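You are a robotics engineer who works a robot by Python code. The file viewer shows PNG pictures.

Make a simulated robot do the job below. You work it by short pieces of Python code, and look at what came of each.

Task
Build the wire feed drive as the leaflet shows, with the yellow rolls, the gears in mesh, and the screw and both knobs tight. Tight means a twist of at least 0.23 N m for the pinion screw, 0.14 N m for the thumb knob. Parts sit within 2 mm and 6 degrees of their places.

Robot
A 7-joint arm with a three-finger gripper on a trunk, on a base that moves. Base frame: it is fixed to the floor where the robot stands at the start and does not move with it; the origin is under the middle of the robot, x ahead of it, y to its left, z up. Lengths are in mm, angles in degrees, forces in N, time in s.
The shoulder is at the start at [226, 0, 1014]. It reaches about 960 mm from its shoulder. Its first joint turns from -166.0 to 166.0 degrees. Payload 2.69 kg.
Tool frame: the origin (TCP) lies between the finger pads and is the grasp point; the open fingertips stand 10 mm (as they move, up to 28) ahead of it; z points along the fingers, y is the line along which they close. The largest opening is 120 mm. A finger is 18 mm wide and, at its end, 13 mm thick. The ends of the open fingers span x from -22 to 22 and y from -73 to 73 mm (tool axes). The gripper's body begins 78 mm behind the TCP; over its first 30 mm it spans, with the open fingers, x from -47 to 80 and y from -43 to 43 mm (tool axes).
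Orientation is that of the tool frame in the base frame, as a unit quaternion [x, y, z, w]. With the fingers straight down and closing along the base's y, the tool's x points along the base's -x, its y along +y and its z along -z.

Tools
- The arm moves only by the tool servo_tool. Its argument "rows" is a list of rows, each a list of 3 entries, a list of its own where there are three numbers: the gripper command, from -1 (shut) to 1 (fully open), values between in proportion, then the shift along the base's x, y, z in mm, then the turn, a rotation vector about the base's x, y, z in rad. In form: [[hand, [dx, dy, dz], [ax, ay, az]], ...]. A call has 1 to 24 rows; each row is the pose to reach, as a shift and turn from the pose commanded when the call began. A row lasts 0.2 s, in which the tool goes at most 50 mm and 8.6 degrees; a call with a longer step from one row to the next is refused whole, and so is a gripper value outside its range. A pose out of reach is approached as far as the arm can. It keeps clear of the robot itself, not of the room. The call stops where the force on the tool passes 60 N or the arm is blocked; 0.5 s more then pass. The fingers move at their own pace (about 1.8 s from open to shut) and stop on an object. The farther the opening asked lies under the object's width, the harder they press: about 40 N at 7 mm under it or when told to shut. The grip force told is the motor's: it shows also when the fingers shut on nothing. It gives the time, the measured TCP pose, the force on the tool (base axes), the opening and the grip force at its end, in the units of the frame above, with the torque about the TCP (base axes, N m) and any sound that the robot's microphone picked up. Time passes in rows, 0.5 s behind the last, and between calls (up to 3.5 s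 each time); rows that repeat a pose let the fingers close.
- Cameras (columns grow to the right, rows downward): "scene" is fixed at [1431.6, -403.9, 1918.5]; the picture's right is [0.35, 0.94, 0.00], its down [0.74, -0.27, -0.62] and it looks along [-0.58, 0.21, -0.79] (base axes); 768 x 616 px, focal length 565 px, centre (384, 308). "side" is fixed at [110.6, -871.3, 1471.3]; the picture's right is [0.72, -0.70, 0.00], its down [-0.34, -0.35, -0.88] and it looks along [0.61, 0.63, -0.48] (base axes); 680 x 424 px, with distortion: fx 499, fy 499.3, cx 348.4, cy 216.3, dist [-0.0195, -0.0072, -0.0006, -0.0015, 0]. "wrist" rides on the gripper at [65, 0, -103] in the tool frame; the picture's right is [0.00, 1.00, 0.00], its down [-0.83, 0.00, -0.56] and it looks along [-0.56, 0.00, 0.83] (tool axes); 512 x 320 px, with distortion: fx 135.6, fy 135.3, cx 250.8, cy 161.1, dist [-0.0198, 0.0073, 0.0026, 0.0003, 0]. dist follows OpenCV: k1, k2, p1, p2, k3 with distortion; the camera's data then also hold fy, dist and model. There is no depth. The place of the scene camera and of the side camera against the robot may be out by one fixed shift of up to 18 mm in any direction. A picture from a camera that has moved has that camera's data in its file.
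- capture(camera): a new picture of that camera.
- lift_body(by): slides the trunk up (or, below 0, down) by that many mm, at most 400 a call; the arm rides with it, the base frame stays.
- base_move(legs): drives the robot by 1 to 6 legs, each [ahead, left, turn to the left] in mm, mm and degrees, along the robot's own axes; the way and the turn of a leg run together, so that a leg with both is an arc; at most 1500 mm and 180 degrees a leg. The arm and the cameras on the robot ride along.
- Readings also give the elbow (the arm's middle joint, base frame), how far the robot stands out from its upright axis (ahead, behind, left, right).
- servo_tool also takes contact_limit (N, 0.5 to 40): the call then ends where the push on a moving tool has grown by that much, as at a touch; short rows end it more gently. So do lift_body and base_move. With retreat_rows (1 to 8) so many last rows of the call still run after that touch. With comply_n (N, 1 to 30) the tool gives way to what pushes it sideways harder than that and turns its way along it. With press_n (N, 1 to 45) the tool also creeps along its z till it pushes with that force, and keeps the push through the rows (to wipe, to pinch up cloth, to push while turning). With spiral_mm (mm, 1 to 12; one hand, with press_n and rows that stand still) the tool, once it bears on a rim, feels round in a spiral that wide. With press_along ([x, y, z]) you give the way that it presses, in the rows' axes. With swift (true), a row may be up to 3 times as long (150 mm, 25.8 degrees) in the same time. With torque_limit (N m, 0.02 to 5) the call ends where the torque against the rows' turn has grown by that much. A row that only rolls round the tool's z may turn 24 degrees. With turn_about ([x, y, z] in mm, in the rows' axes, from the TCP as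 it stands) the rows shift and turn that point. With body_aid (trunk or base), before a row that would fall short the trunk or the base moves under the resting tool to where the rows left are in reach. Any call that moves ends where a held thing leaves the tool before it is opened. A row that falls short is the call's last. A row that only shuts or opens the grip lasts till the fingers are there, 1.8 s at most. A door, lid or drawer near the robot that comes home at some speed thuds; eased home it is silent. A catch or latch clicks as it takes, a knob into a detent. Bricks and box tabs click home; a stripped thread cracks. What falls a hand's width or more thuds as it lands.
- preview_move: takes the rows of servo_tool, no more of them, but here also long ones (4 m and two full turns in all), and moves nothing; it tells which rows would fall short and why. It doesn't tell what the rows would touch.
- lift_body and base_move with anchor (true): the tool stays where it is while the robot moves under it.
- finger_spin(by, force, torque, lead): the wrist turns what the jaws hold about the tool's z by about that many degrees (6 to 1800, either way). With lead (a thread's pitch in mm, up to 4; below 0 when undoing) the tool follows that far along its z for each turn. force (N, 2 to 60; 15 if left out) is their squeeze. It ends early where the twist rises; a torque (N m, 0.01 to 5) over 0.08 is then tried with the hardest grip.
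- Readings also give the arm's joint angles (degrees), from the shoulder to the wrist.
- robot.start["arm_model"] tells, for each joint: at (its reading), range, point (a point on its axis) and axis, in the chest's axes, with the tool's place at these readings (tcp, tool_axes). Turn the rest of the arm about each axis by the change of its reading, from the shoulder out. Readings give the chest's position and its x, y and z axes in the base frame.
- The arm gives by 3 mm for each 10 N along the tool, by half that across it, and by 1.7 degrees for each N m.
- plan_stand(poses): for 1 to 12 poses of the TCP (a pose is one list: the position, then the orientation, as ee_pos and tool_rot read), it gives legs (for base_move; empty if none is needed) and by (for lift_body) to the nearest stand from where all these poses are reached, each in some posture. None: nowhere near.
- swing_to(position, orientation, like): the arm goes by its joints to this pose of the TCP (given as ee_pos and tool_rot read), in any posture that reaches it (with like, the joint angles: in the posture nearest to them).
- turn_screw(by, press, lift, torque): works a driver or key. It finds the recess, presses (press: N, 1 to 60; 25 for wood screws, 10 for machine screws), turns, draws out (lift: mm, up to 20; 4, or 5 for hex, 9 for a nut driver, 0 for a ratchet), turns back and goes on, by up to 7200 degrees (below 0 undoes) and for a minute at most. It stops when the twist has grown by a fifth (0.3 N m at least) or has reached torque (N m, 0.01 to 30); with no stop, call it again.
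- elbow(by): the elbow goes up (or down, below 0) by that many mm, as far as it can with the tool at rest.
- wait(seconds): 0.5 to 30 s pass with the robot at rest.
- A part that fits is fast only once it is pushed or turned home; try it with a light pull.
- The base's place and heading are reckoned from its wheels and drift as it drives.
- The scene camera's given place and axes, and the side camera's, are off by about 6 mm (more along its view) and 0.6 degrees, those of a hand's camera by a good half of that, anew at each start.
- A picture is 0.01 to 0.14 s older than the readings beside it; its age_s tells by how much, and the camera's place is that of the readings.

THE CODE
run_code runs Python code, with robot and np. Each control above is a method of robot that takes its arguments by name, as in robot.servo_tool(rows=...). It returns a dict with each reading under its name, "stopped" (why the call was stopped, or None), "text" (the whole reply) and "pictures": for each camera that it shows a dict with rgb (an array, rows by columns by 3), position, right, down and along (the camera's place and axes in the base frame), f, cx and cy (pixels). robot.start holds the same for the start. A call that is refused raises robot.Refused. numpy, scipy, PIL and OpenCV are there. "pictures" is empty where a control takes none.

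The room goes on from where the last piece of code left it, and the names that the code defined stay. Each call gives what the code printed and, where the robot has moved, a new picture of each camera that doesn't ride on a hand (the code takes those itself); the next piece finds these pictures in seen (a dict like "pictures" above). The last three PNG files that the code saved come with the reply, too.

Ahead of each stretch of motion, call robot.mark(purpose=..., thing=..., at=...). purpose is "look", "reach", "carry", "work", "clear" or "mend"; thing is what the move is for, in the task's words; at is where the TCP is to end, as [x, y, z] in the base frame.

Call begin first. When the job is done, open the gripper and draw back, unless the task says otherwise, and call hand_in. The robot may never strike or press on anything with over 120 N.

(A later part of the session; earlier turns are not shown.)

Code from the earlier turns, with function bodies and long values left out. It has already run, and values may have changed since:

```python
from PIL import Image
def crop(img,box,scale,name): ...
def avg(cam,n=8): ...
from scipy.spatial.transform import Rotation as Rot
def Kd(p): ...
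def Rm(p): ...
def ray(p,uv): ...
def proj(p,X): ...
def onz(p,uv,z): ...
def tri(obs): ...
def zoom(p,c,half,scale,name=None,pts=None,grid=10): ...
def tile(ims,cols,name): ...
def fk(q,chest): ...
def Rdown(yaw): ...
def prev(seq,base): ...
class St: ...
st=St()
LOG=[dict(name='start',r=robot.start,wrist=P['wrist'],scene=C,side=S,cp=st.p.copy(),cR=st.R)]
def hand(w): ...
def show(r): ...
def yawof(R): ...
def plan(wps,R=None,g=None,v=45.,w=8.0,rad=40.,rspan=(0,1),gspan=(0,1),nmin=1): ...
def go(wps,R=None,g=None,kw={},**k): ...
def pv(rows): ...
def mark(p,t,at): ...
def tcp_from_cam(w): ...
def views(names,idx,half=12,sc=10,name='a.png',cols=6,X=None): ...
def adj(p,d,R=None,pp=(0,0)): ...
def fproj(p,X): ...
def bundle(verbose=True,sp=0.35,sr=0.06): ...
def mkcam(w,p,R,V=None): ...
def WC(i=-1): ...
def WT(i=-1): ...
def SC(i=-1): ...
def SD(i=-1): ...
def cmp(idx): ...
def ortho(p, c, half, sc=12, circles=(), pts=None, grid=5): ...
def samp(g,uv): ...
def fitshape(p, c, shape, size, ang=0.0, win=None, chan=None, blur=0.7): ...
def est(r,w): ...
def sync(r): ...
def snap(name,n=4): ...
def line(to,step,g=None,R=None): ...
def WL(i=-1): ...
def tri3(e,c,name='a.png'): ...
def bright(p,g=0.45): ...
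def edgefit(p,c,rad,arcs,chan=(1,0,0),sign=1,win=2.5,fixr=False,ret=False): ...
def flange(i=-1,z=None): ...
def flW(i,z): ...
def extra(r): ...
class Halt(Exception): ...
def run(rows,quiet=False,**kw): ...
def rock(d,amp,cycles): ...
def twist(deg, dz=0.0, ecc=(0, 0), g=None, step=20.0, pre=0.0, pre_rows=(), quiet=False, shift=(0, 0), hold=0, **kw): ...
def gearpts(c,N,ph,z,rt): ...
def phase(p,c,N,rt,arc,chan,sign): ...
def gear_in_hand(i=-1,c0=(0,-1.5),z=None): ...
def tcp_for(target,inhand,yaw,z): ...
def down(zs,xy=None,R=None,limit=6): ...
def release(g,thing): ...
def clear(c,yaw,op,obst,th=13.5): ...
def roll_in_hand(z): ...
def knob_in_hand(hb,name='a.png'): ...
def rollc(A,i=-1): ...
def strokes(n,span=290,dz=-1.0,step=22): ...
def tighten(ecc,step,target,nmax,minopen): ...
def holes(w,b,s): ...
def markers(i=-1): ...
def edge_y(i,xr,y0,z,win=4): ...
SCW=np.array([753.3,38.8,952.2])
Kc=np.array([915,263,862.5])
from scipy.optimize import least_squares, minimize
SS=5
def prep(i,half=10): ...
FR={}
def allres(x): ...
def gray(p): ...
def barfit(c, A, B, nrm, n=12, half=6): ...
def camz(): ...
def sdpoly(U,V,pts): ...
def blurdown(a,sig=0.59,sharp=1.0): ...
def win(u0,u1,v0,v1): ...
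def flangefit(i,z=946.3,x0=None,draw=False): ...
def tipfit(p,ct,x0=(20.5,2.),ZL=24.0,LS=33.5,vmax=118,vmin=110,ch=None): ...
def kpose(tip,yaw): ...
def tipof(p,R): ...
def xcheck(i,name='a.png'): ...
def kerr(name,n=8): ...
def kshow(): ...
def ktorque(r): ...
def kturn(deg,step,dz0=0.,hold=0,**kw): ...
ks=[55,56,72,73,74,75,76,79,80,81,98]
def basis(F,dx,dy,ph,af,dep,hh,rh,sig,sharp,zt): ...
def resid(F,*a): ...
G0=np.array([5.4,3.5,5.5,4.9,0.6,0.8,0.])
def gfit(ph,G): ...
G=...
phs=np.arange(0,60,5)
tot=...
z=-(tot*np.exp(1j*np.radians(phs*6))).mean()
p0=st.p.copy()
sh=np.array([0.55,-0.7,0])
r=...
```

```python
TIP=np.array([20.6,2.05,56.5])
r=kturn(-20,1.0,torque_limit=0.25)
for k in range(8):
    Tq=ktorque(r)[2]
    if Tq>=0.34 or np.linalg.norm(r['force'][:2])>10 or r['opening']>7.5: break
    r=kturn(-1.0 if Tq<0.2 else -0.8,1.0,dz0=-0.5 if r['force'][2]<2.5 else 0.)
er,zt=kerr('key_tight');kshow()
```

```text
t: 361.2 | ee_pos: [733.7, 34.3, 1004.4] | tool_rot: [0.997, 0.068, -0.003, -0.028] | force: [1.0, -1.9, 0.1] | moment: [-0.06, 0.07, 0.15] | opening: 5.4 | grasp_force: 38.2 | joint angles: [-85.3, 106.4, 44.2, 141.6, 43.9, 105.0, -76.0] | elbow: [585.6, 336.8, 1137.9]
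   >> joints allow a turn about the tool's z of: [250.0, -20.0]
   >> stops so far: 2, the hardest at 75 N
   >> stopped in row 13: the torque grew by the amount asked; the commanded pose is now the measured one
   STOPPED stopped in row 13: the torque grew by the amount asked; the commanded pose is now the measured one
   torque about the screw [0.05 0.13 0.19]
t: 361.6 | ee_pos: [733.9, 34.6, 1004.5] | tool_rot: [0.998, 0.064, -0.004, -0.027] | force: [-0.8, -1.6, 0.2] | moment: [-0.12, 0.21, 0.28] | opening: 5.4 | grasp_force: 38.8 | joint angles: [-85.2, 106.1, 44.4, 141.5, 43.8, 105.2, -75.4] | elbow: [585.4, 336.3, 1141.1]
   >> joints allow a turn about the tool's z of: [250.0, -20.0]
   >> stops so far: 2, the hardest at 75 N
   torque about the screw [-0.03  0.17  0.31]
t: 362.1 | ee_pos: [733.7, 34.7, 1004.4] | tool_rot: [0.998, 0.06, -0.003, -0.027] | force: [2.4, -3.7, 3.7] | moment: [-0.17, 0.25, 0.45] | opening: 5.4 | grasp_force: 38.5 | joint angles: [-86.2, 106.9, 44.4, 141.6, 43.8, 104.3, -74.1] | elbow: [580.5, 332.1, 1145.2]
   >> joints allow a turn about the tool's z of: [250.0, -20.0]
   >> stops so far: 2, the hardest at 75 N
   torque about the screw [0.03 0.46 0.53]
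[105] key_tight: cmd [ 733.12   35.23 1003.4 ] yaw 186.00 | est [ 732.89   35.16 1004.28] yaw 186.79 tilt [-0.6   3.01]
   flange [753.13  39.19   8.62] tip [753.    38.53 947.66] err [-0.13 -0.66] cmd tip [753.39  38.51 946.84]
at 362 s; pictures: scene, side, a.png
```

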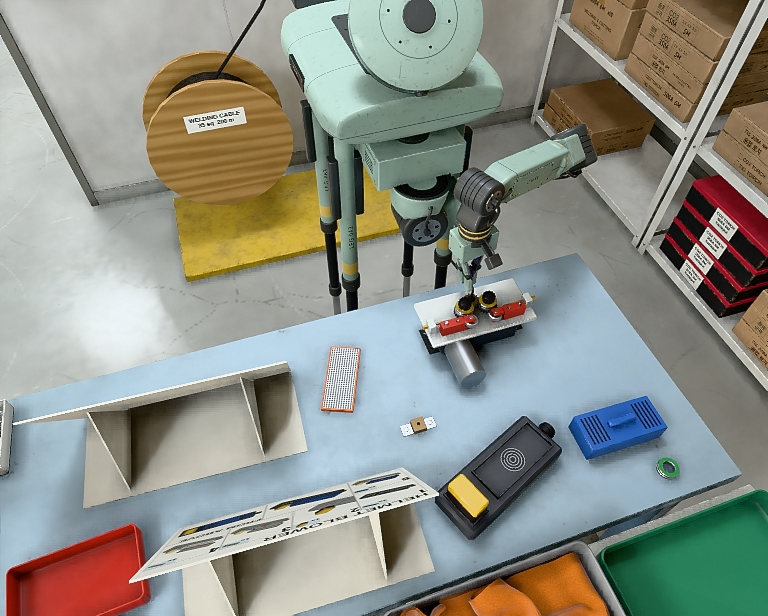

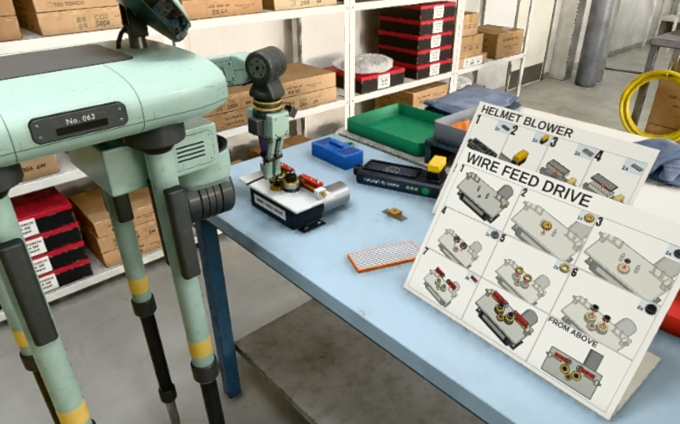

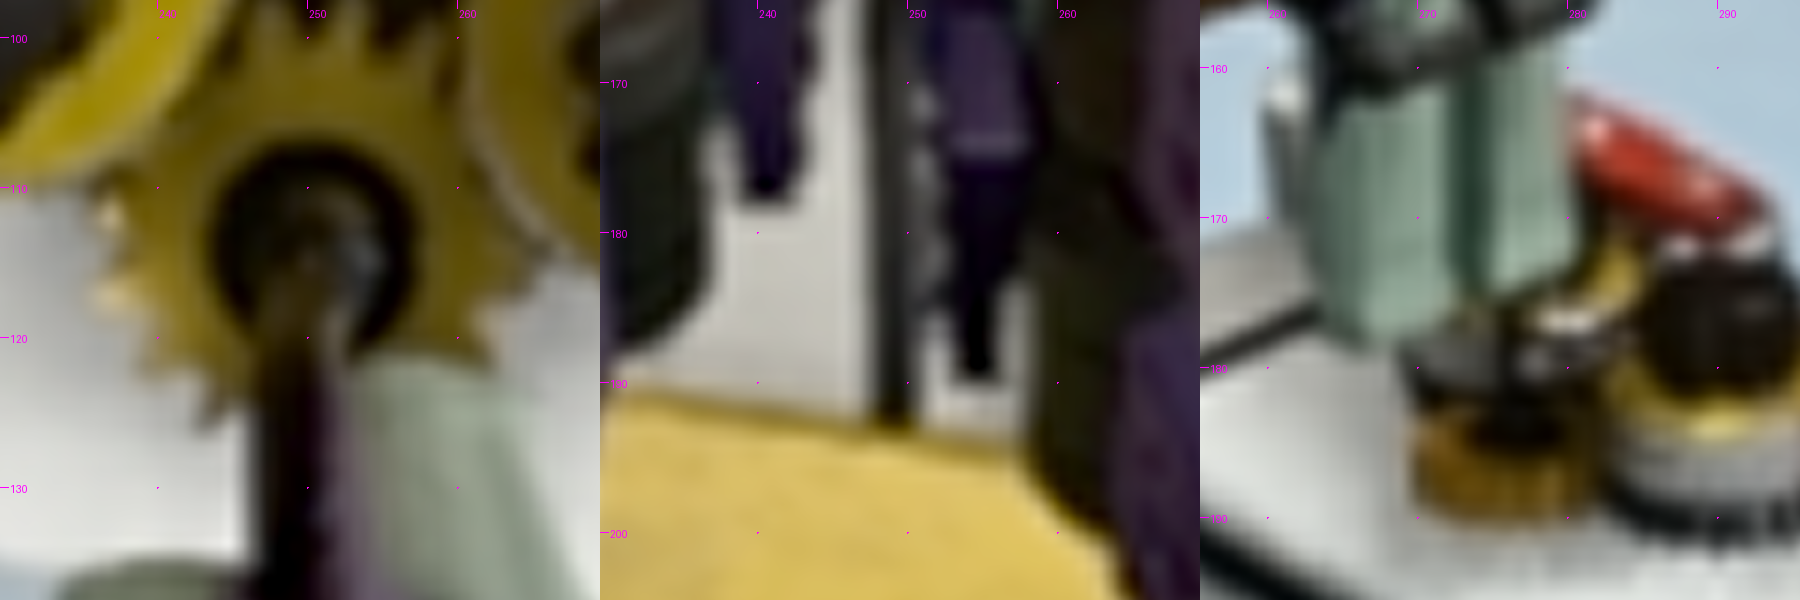

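```python
r=robot.wait(seconds=0.5);st.r=r;show(r);print(ktorque(r))
if ktorque(r)[2]>0.3:
    r=kturn(3.5,1.8,dz0=0.8)
```

```text
t: 362.6 | ee_pos: [733.7, 34.7, 1004.4] | tool_rot: [0.998, 0.056, -0.003, -0.027] | force: [1.7, -4.1, 3.3] | moment: [-0.17, 0.17, 0.43] | opening: 5.4 | grasp_force: 39.3 | joint angles: [-86.1, 106.8, 44.4, 141.6, 43.8, 104.4, -73.9] | elbow: [580.5, 332.1, 1145.2]
   >> mean force: [1.52, -3.74, 2.72]
   >> stops so far: 2, the hardest at 75 N
[0.05 0.33 0.52]
t: 363.2 | ee_pos: [733.8, 33.9, 1004.4] | tool_rot: [0.997, 0.078, -0.003, -0.026] | force: [0.9, -2.8, 2.3] | moment: [-0.12, -0.1, -0.04] | opening: 5.2 | grasp_force: 38.9 | joint angles: [-86.6, 107.6, 44.6, 141.6, 43.6, 103.7, -75.8] | elbow: [576.6, 335.3, 1146.9]
   >> joints allow a turn about the tool's z of: [260.0, -10.0]
   >> stops so far: 2, the hardest at 75 N
   torque about the screw [ 0.03 -0.    0.02]
at 363 s; pictures: scene, side
```

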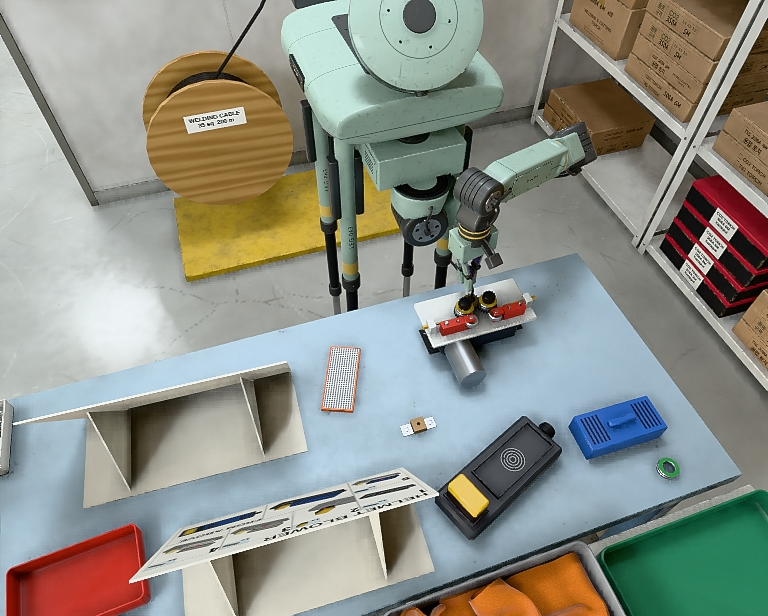

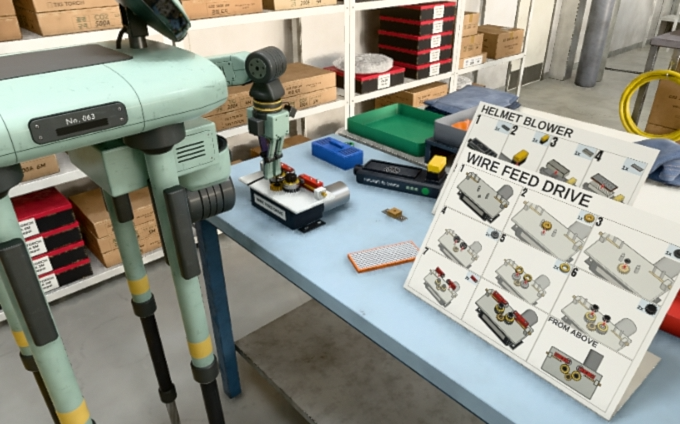

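```python
mark('carry','hex key',[932,267,900])
p0=st.p.copy();sh=np.array([0.2,-0.6,0])
r=run([(0,p0+sh+[0,0,dz],st.R) for dz in (1.2,3.2,6,10)],contact_limit=10)
er,zt=kerr('key_out');kshow()
C=np.array([947.6,278.9,862.5]);ex=np.array([0.789,0.614,0]);sv=np.array([-0.614,0.789,0])
A_,B_=C-92*ex,C+32.6*sv;ax=(B_-A_)/np.linalg.norm(B_-A_)
def laypose(beta,th=3.):
    Rb=Rot.from_rotvec(ax*np.radians(beta))
    if Rb.apply(C-A_)[2]<0: Rb=Rb.inv()
    R=Rb*Rdown(217.9)*Rot.from_euler('x',90+th,degrees=True)
    return A_+Rb.apply(C-A_)-R.apply([20.4,0,23.8]),R
for b in (40,45,50,55,60):
    p,R=laypose(b)
    print(b,np.round(p,1),'tool z',R.apply([0,0,1]),'lowest finger corner shut/open',[round(min((p+R.apply([x,w/2+13,27.5]))[2] for x in (-22,22))-860,1) for w in (5,14)],'wrist',np.round(p+R.apply([0,0,-165])))
```

```text
t: 364.4 | ee_pos: [734.3, 32.7, 1014.6] | tool_rot: [0.996, 0.08, -0.004, -0.029] | force: [0.0, -0.6, -0.5] | moment: [0.0, -0.01, 0.03] | opening: 5.2 | grasp_force: 38.7 | joint angles: [-86.4, 108.6, 43.5, 140.1, 42.4, 104.5, -75.8] | elbow: [579.9, 331.0, 1153.8]
   >> joints allow a turn about the tool's z of: [260.0, -10.0]
   >> stops so far: 2, the hardest at 75 N
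[106] key_out: cmd [ 733.56   33.4  1014.2 ] yaw 189.50 | est [ 733.87   33.86 1014.75] yaw 189.15 tilt [-0.69  3.28]
   flange [753.43  39.09   8.59] tip [753.86  38.35 958.17] err [ 0.43 -0.74] cmd tip [753.59  37.91 957.64]
40 [937.6 253.  891.3] tool z [-0.46  0.69 -0.56] lowest finger corner shut/open [np.float64(-1.3), np.float64(-4.9)] wrist [1013.  140.  985.]
45 [935.4 254.4 894.4] tool z [-0.41  0.66 -0.63] lowest finger corner shut/open [np.float64(0.4), np.float64(-2.9)] wrist [1003.  146.  998.]
50 [933.  256.  897.2] tool z [-0.36  0.63 -0.69] lowest finger corner shut/open [np.float64(2.1), np.float64(-0.9)] wrist [ 993.  152. 1011.]
55 [930.3 257.7 899.7] tool z [-0.31  0.59 -0.74] lowest finger corner shut/open [np.float64(3.8), np.float64(1.1)] wrist [ 982.  160. 1022.]
60 [927.5 259.5 902. ] tool z [-0.26  0.56 -0.79] lowest finger corner shut/open [np.float64(5.5), np.float64(3.1)] wrist [ 970.  167. 1032.]
at 364 s; pictures: scene, side, a.png
```

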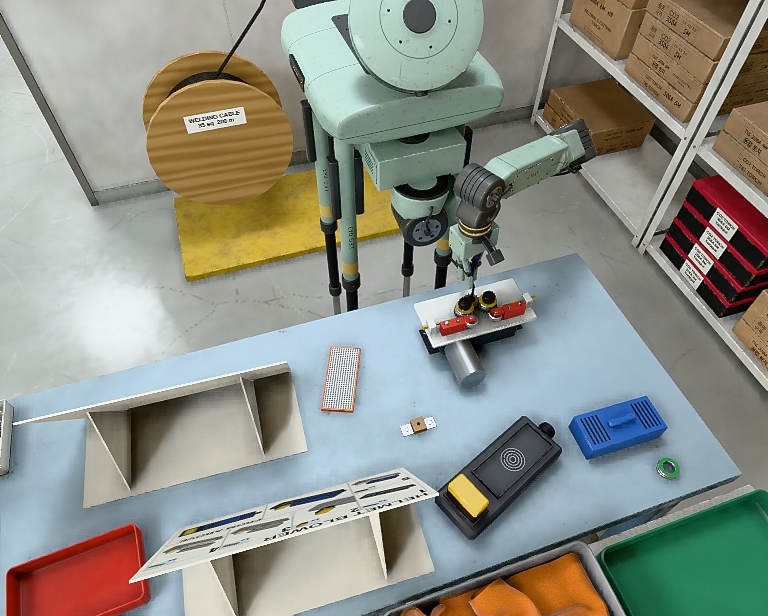

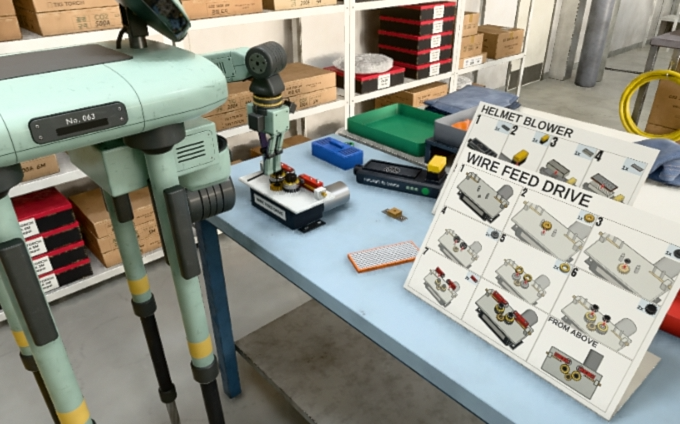

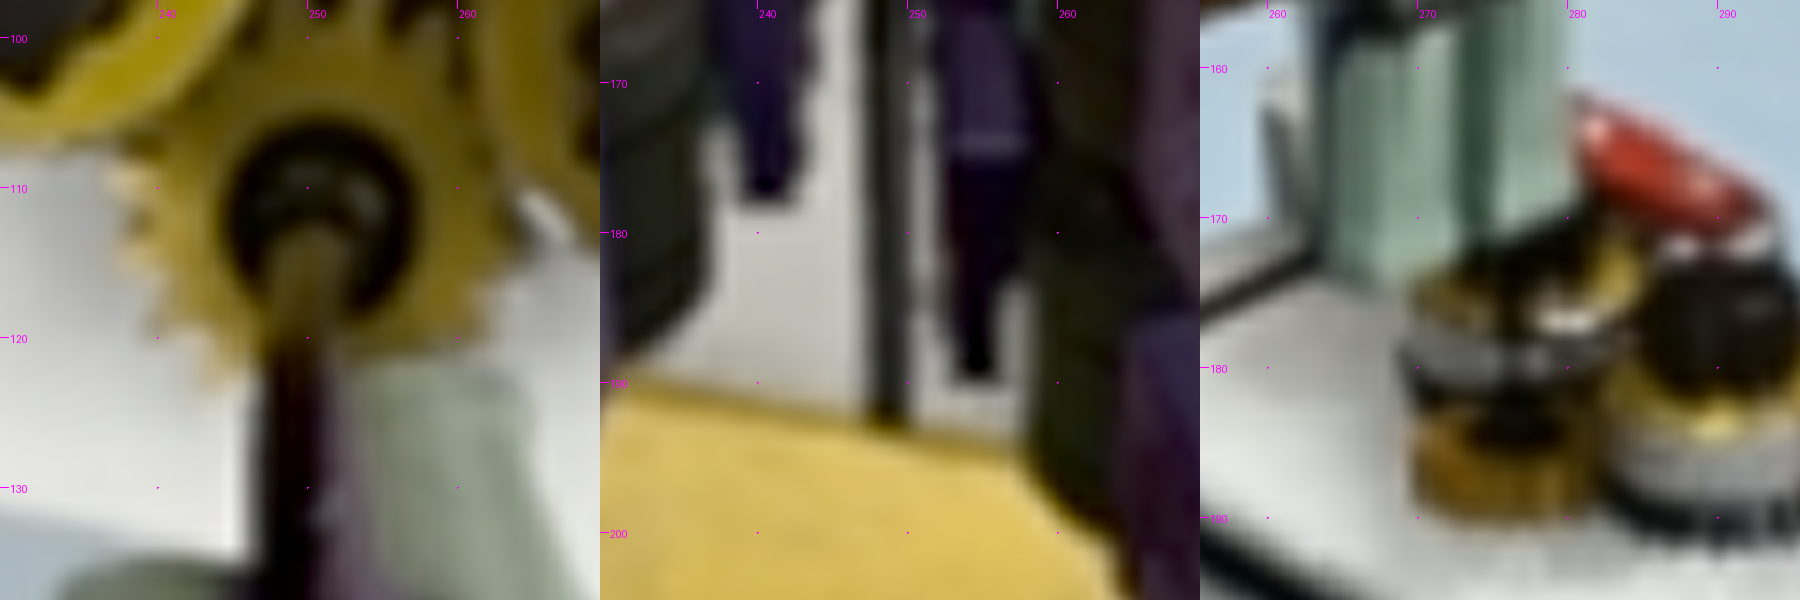

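```python
pL,RL=laypose(57,1.8)
rows=plan([st.p+[0,5,55],[890,235,1069],pL+[0,0,9]],R=RL,v=38,rad=45,rspan=(0.1,0.95))
print(len(rows));pv(rows+[(0,pL,RL)])
for g_,p_,R_ in rows: print(np.round(p_),np.round(p_+R_.apply([-71.5,0,26.5])),np.round(p_+R_.apply([20.5,1,56.5])))
```

```text
16
would fall short: row 6, 7, 8, 9, 10, 11, 12, 13, 14, 15, 16, 17 (row 6: the arm would meet the robot's body; short by 37.0 mm and 5.0 degrees; another posture of the arm reaches the last pose; with body_aid the robot looks for a place from which the rows are in reach)
[ 734.   34. 1019.] [663.  23. 993.] [753.  39. 962.]
[ 734.   35. 1033.] [ 663.   25. 1006.] [753.  41. 976.]
[ 736.   40. 1055.] [ 665.   30. 1029.] [756.  46. 999.]
[ 753.   63. 1068.] [ 683.   50. 1042.] [ 772.   72. 1012.]
[ 776.   92. 1069.] [ 707.   76. 1042.] [ 795.  107. 1014.]
[ 800.  121. 1069.] [ 731.  102. 1041.] [ 817.  140. 1015.]
[ 823.  151. 1069.] [ 756.  129. 1039.] [ 838.  174. 1016.]
[ 846.  180. 1069.] [ 781.  155. 1038.] [ 860.  208. 1018.]
[ 869.  209. 1068.] [ 806.  182. 1036.] [ 881.  241. 1019.]
[ 891.  233. 1051.] [ 829.  204. 1017.] [ 900.  269. 1004.]
[ 903.  243. 1018.] [843. 212. 982.] [909. 282. 973.]
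[911. 248. 982.] [854. 215. 944.] [914. 290. 939.]
[919. 253. 950.] [863. 219. 911.] [919. 297. 910.]
[924. 256. 928.] [870. 221. 887.] [923. 302. 889.]
[928. 258. 914.] [873. 223. 874.] [926. 304. 876.]
[929. 259. 910.] [874. 224. 869.] [928. 305. 871.]
at 364 s; pictures: scene, side
```

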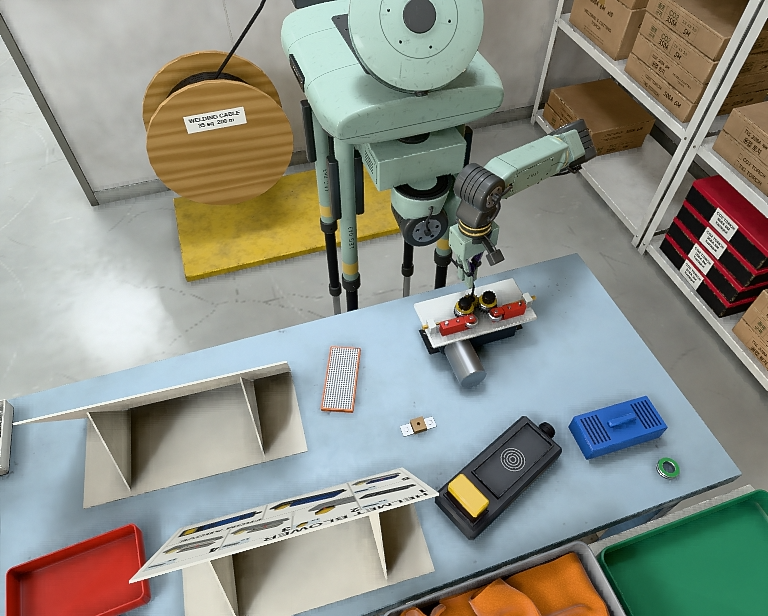

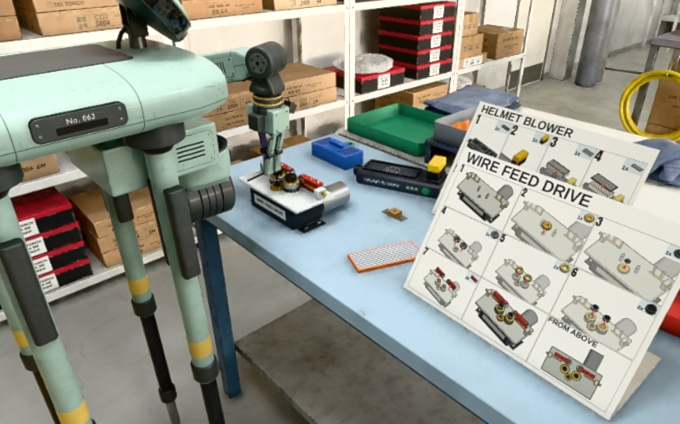

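```python
def laypath(beta,t0,zt=1050):
    pL,RL=laypose(beta,1.8)
    rows=plan([np.r_[st.p[:2]+[0,3],zt],[895,238,zt],pL+[0,0,9]],R=217.9,v=32,rad=45,rspan=(0.05,0.7))
    n=len(rows);P=np.array([st.p]+[q[1] for q in rows]);s=np.cumsum(np.linalg.norm(np.diff(P,axis=0),axis=1));s/=s[-1]
    rv=(RL*Rdown(217.9).inv()).as_rotvec()
    rows=[(g_,p_,Rot.from_rotvec(rv*np.clip((s_-t0)/(1-t0),0,1))*R_) for (g_,p_,R_),s_ in zip(rows,s)]
    Rs=[st.R]+[q[2] for q in rows]
    print(beta,t0,len(rows),'max turn',max(np.degrees((Rs[i+1]*Rs[i].inv()).magnitude()) for i in range(n)))
    return rows,pL,RL
for b,t0 in [(57,0.58),(62,0.58),(68,0.6)]:
    rows,pL,RL=laypath(b,t0);pv(rows+[(0,pL,RL)])
```

```text
57 0.58 18 max turn 8.052701180866496
every row is in reach
62 0.58 18 max turn 7.687115744868849
every row is in reach
68 0.6 18 max turn 7.371521652598217
every row is in reach
at 364 s; pictures: scene, side
```

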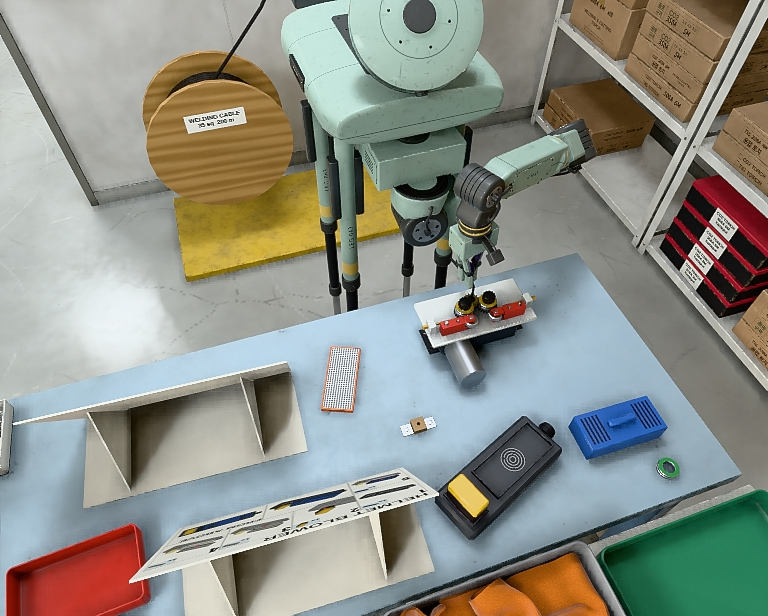

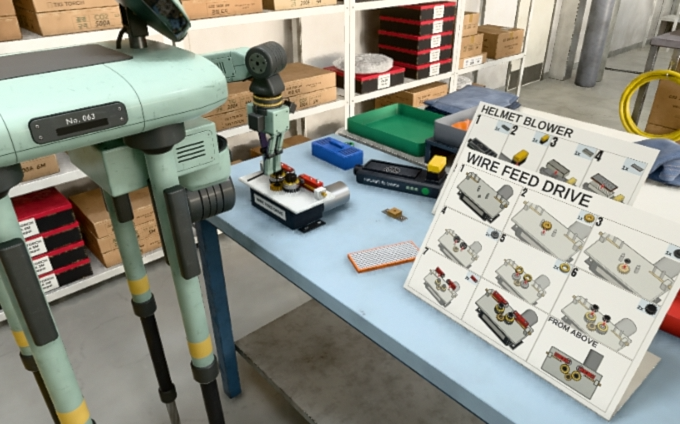

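```python
rows,pL,RL=laypath(57,0.58)
for g_,p_,R_ in rows:
    t_=p_+R_.apply([20.5,1,56.5])
    if 760<t_[0]<840 and t_[1]<180: assert t_[2]>982,t_
mark('carry','hex key',pL)
r=run(rows)
e=snap('key_back',n=4)
if np.linalg.norm(e['p']-rows[-1][1])<3.5:
    r=run([(0,pL+[0,0,dz],RL) for dz in (5.5,3,1.5,0.4,-0.6,-1.6)],contact_limit=3)
    e=snap('key_set',n=4)
i=len(LOG)-1
tile([zoom(bright(e['wrist'],0.7),(250,150),(60,60),6,grid=20),zoom(SC(i),fproj(SC(i),np.array([920,260,880.])),60,6)],2,'a.png')
```

```text
57 0.58 18 max turn 8.052701180866496
t: 368.3 | ee_pos: [930.4, 258.5, 910.4] | tool_rot: [0.847, 0.412, 0.0, -0.336] | force: [0.8, 0.3, -0.7] | moment: [0.02, -0.01, 0.0] | opening: 5.2 | grasp_force: 38.9 | joint angles: [-69.0, 114.6, 96.9, 107.0, 88.0, 110.9, -84.2] | elbow: [681.4, 294.2, 1160.8]
   >> joints allow a turn about the tool's z of: [250.0, -80.0]
   >> stops so far: 2, the hardest at 75 N
[107] key_back: cmd [928.87 258.63 909.95] yaw 238.13 | est [929.87 259.37 909.94] yaw 238.04 tilt [-15.84  32.62]
t: 369.7 | ee_pos: [928.2, 258.8, 900.7] | tool_rot: [0.847, 0.412, 0.0, -0.336] | force: [0.0, 0.9, 1.6] | moment: [-0.05, 0.08, 0.01] | opening: 5.2 | grasp_force: 39.0 | joint angles: [-69.0, 114.0, 97.6, 107.6, 88.5, 110.3, -84.9] | elbow: [687.5, 297.9, 1157.2]
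   >> joints allow a turn about the tool's z of: [250.0, -80.0]
   >> stops so far: 2, the hardest at 75 N
[108] key_set: cmd [928.87 258.63 899.35] yaw 238.13 | est [928.45 259.11 900.6 ] yaw 238.02 tilt [-15.81  32.62]
at 370 s; pictures: scene, side, a.png
```

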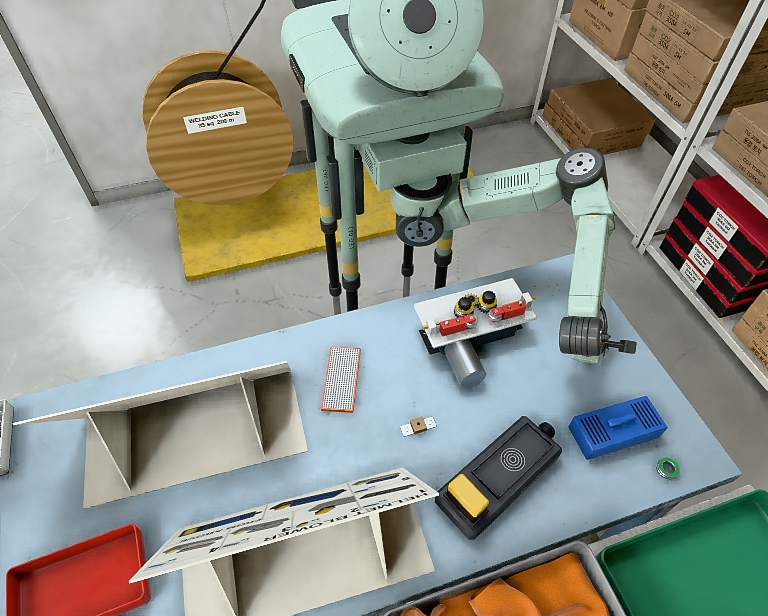

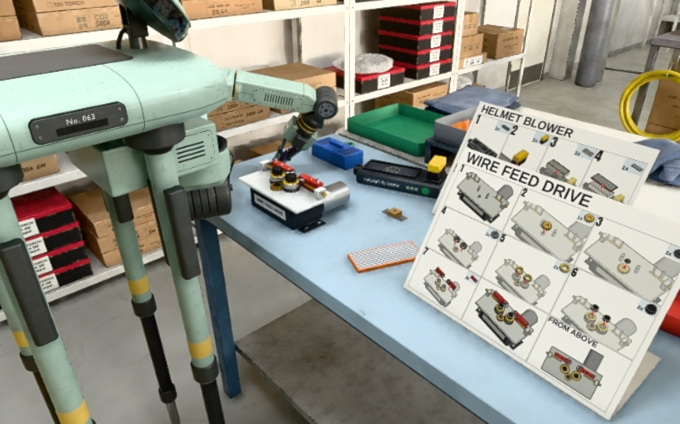

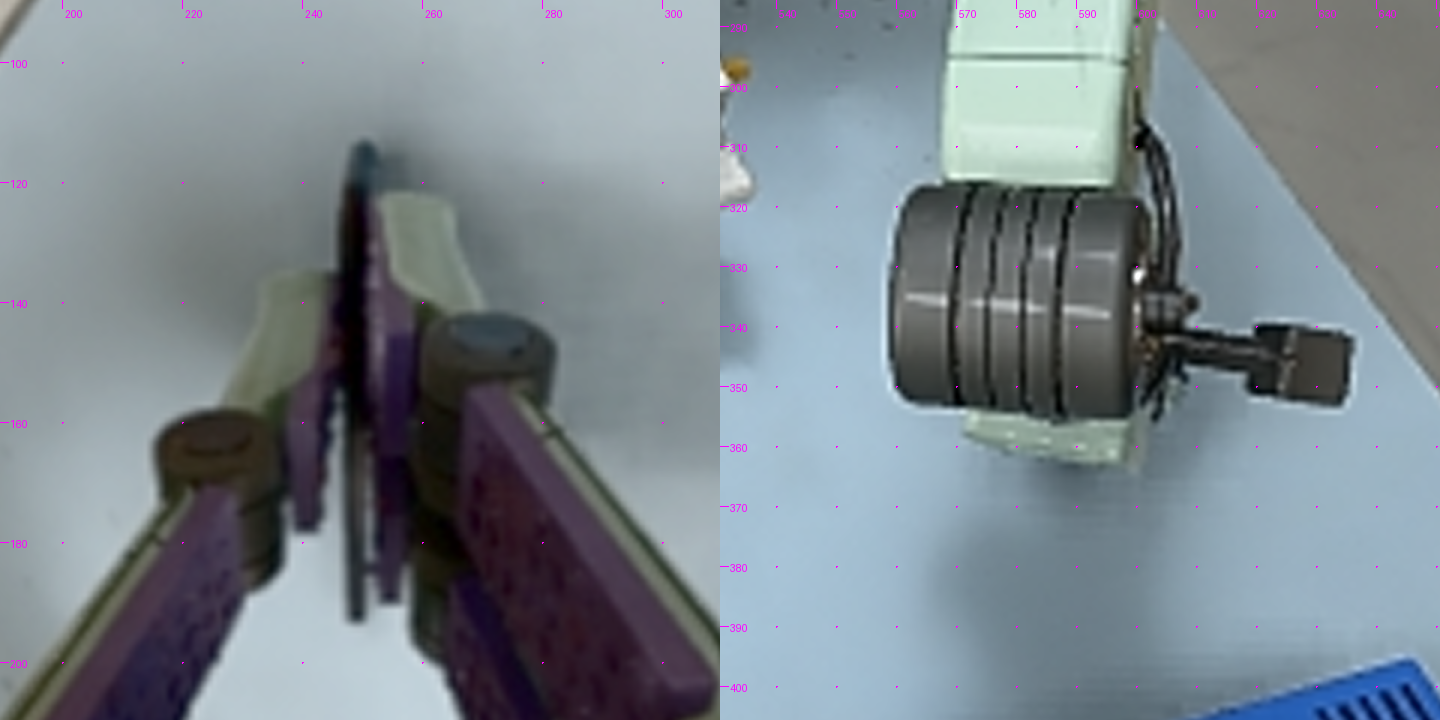

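```python
mark('clear','hex key',[900,250,1060])
tz=RL.apply([0,0,1]);back=-np.r_[tz[:2],0];back/=np.linalg.norm(back)
rows=[(14,pL+[0,0,-0.3],RL),(14,pL+back*1.5,RL),(14,pL+back*4,RL),(14,pL+back*8,RL),(14,pL+back*12+[0,0,1],RL),(14,pL+back*16+[0,0,4],RL),(14,pL+back*19+[0,0,12],RL),(14,pL+back*20+[0,0,24],RL)]
r=run(rows)
e=snap('key_laid',n=4);i=len(LOG)-1
tile([zoom(bright(e['wrist'],0.7),(250,150),(60,60),6,grid=20),ortho(WC(i),Kc,60,sc=6,grid=10,pts=[A_,B_,C])],2,'a.png')
```

```text
t: 371.7 | ee_pos: [937.0, 240.8, 925.0] | tool_rot: [0.847, 0.412, 0.0, -0.335] | force: [-0.7, -0.3, -0.6] | moment: [-0.01, 0.0, -0.02] | opening: 13.8 | grasp_force: 0.0 | joint angles: [-66.9, 115.8, 95.6, 105.9, 85.7, 112.5, -85.0] | elbow: [694.3, 284.8, 1166.1]
   >> joints allow a turn about the tool's z of: [250.0, -80.0]
   >> stops so far: 2, the hardest at 75 N
[109] key_laid: cmd [937.53 240.6  924.95] yaw 238.13 | est [936.81 241.62 925.85] yaw 238.05 tilt [-15.78  32.6 ]
at 372 s; pictures: scene, side, a.png
```

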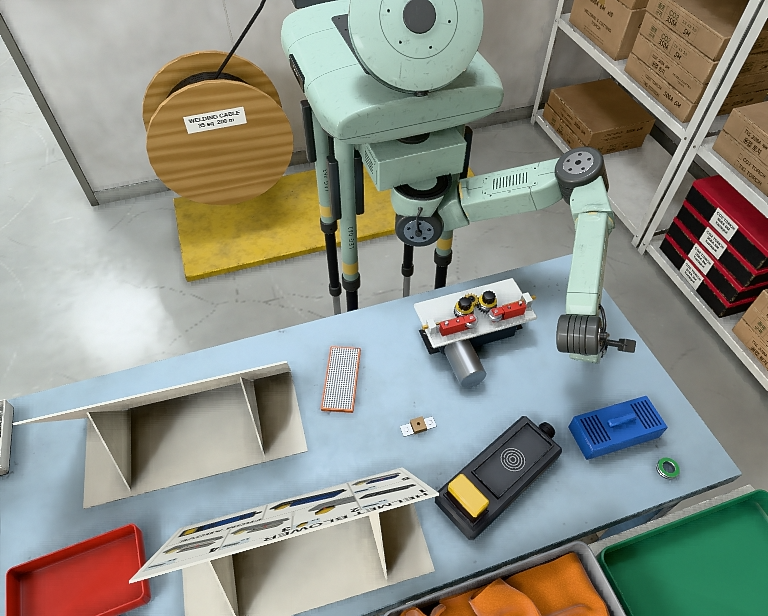

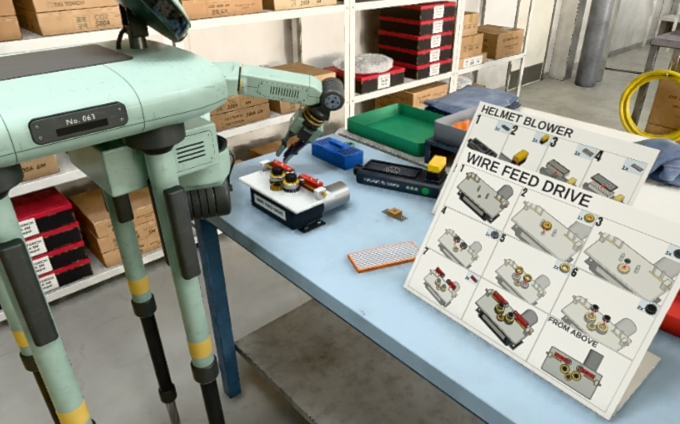

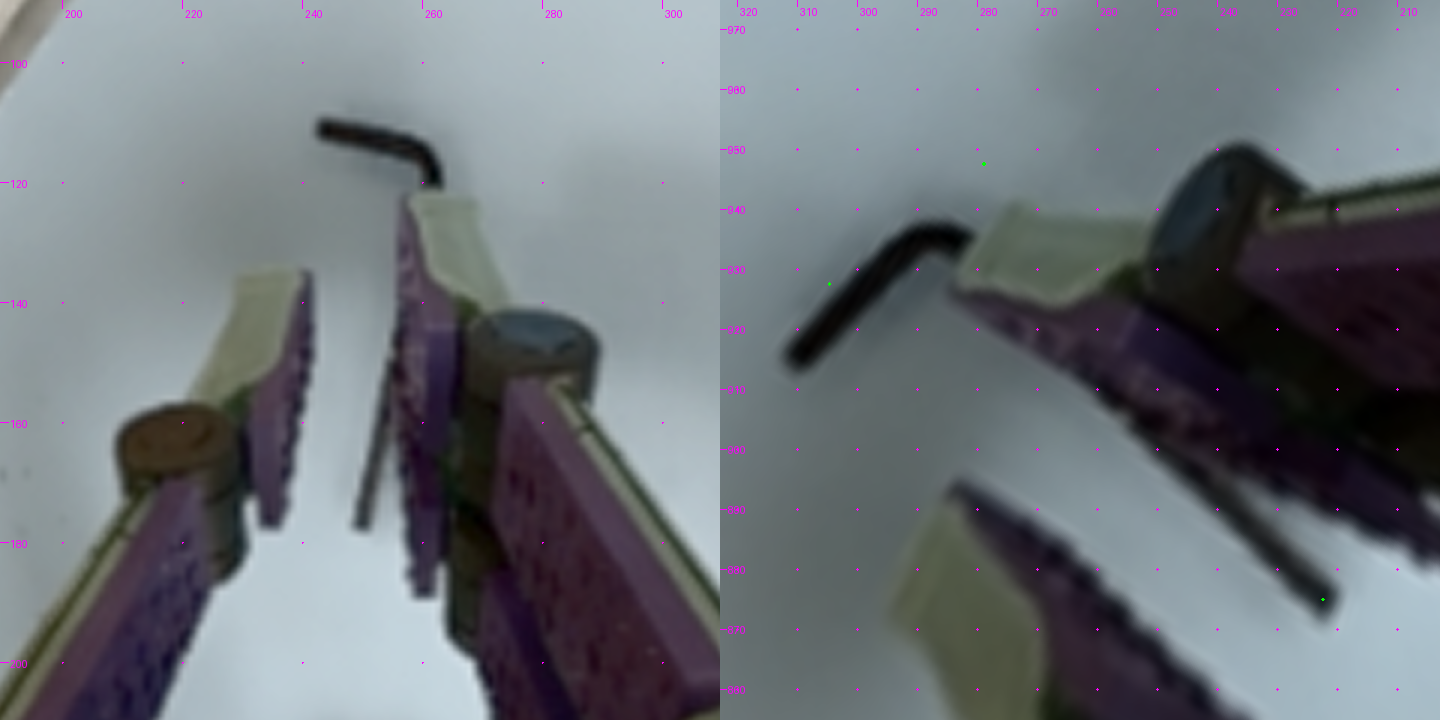

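```python
mark('clear','hex key',[850,195,1085])
rows=plan([[925,238,1040],[850,195,1085]],R=Rdown(232),g=120,v=35,rad=50,rspan=(0,0.75),gspan=(0.2,1))
pr=robot.preview_move(rows=[[hand(g_),[float(x) for x in p_-st.p],[float(x) for x in (R_*st.R.inv()).as_rotvec()]] for g_,p_,R_ in rows])['text'];print(pr)
assert 'every row' in pr
r=run(rows)
e=snap('final2',n=8);i=len(LOG)-1
dc=np.array([780,38,950.])
tile([zoom(SC(k),fproj(SC(k),dc),(75,50),6,grid=0) for k in (88,i)]+[zoom(SD(k),fproj(SD(k),dc),(75,50),6,grid=0) for k in (88,i)],2,'a.png')
d=np.abs(LOG[88]['scene']['rgb'].astype(float)-e['scene']['rgb']).max(-1)
Image.fromarray(np.clip(d*3,0,255).astype(np.uint8)).resize((1152,924)).save('b.png')
Image.fromarray(e['wrist']['rgb']).resize((1280,800),Image.LANCZOS).save('c.png')
```

```text
every row is in reach
t: 373.9 | ee_pos: [848.8, 193.6, 1086.5] | tool_rot: [0.899, 0.438, 0.0, 0.0] | force: [0.7, 0.2, 1.6] | moment: [-0.02, 0.04, -0.02] | opening: 119.4 | grasp_force: 0.1 | joint angles: [-92.1, 111.9, 56.2, 108.0, 56.3, 112.1, -81.1] | elbow: [551.9, 328.0, 1166.9]
   >> joints allow a turn about the tool's z of: [250.0, 0.0]
   >> stops so far: 2, the hardest at 75 N
[110] final2: cmd [ 850.  195. 1085.] yaw 232.00 | est [ 848.38  193.83 1086.06] yaw 231.87 tilt [0.   0.02]
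at 374 s; pictures: scene, side, a.png, b.png, c.png
```

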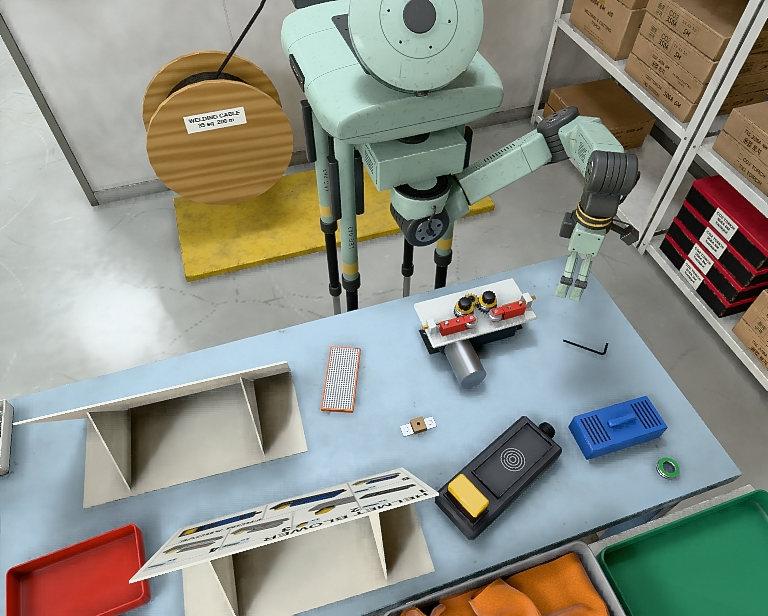

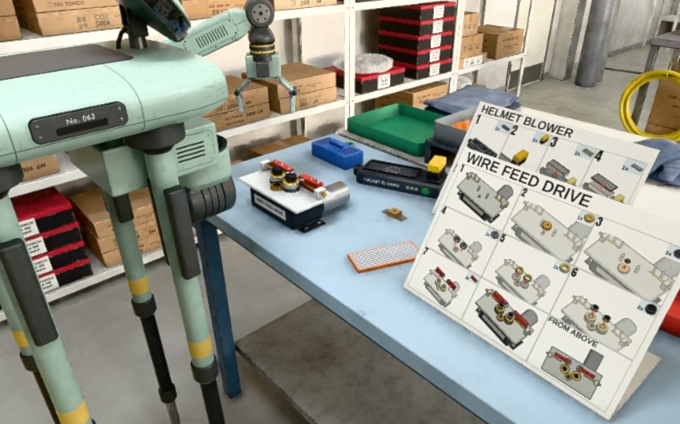

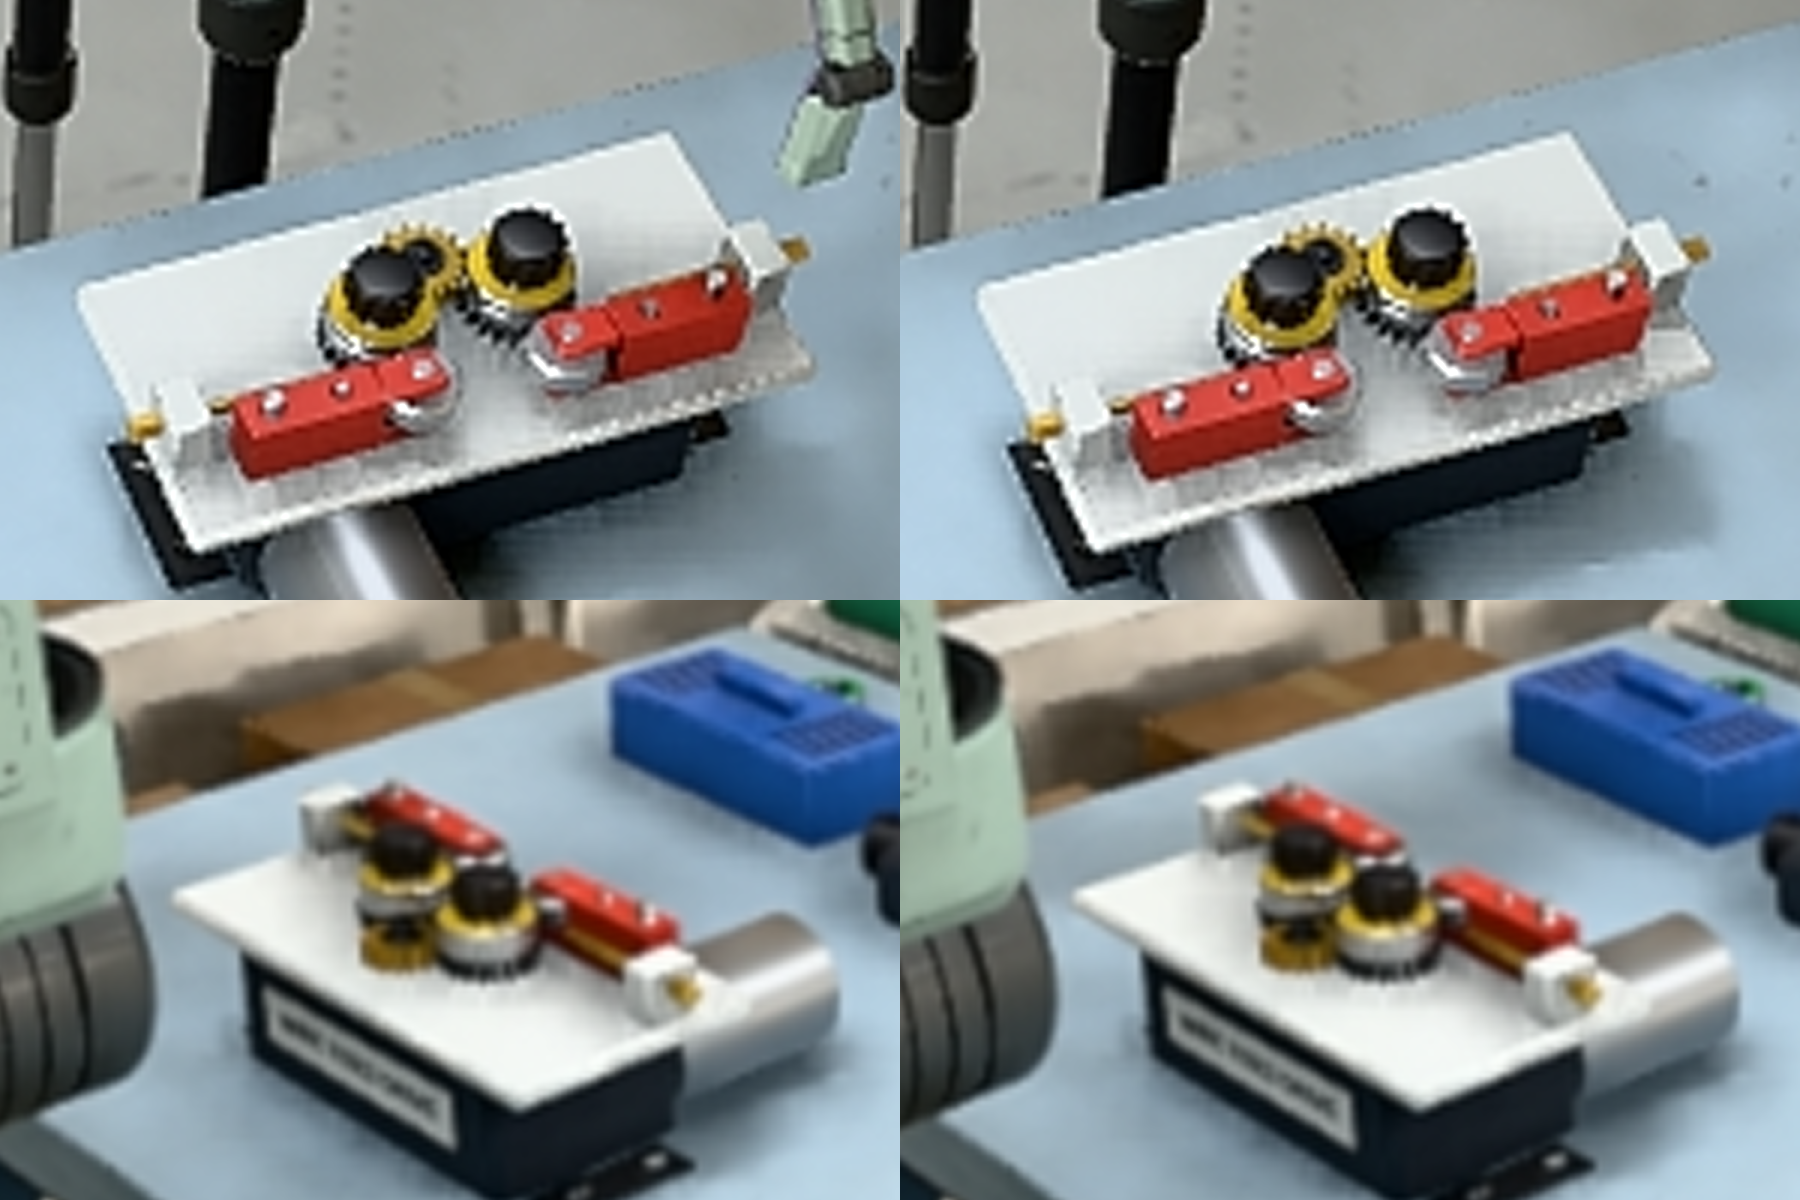

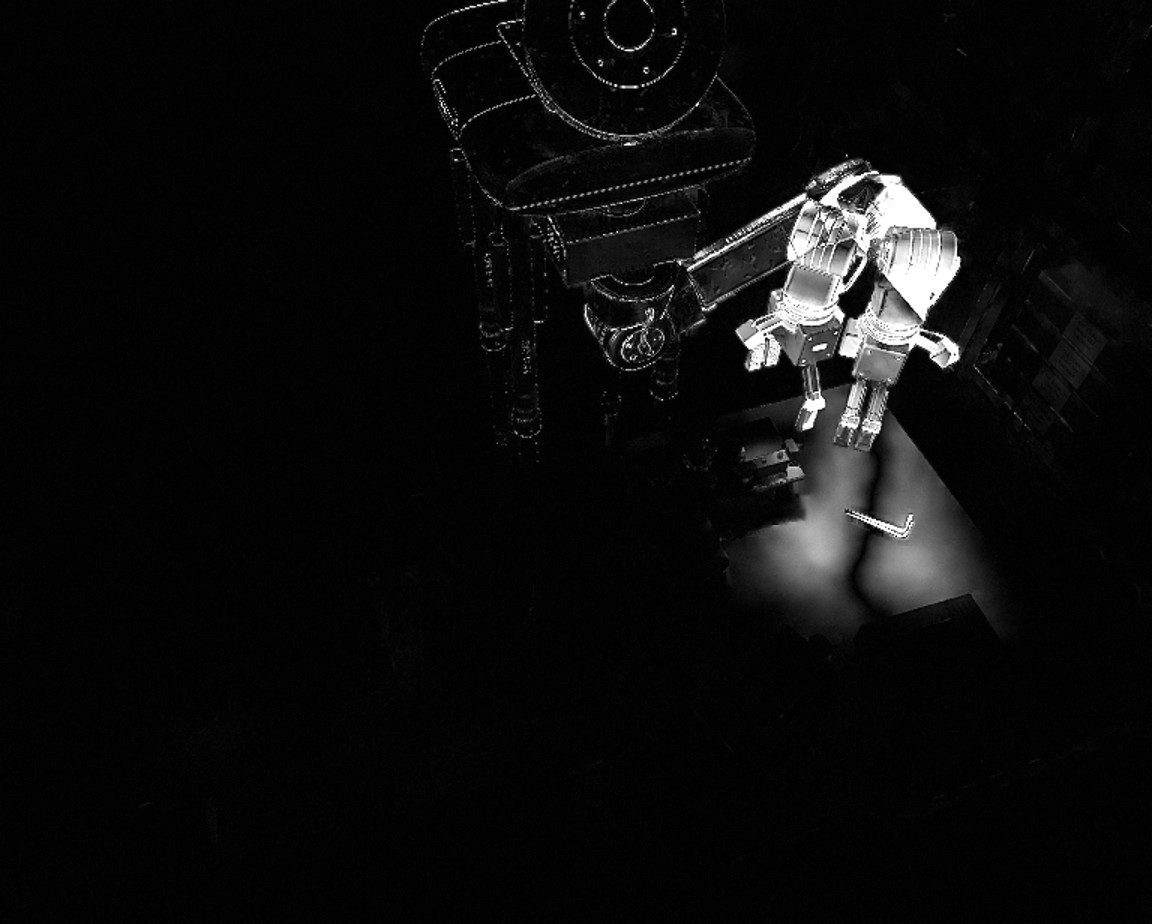

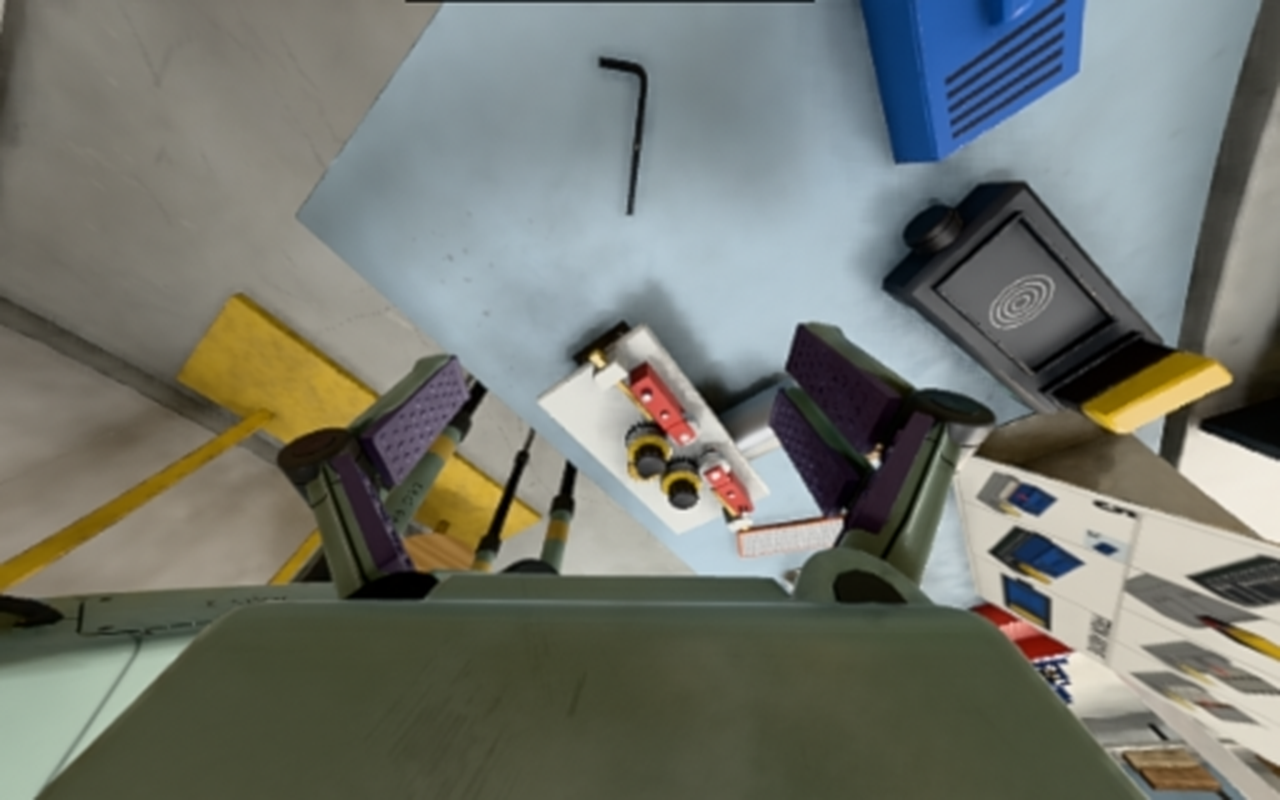

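Request:
hand_in()

```text
Handed in.
```

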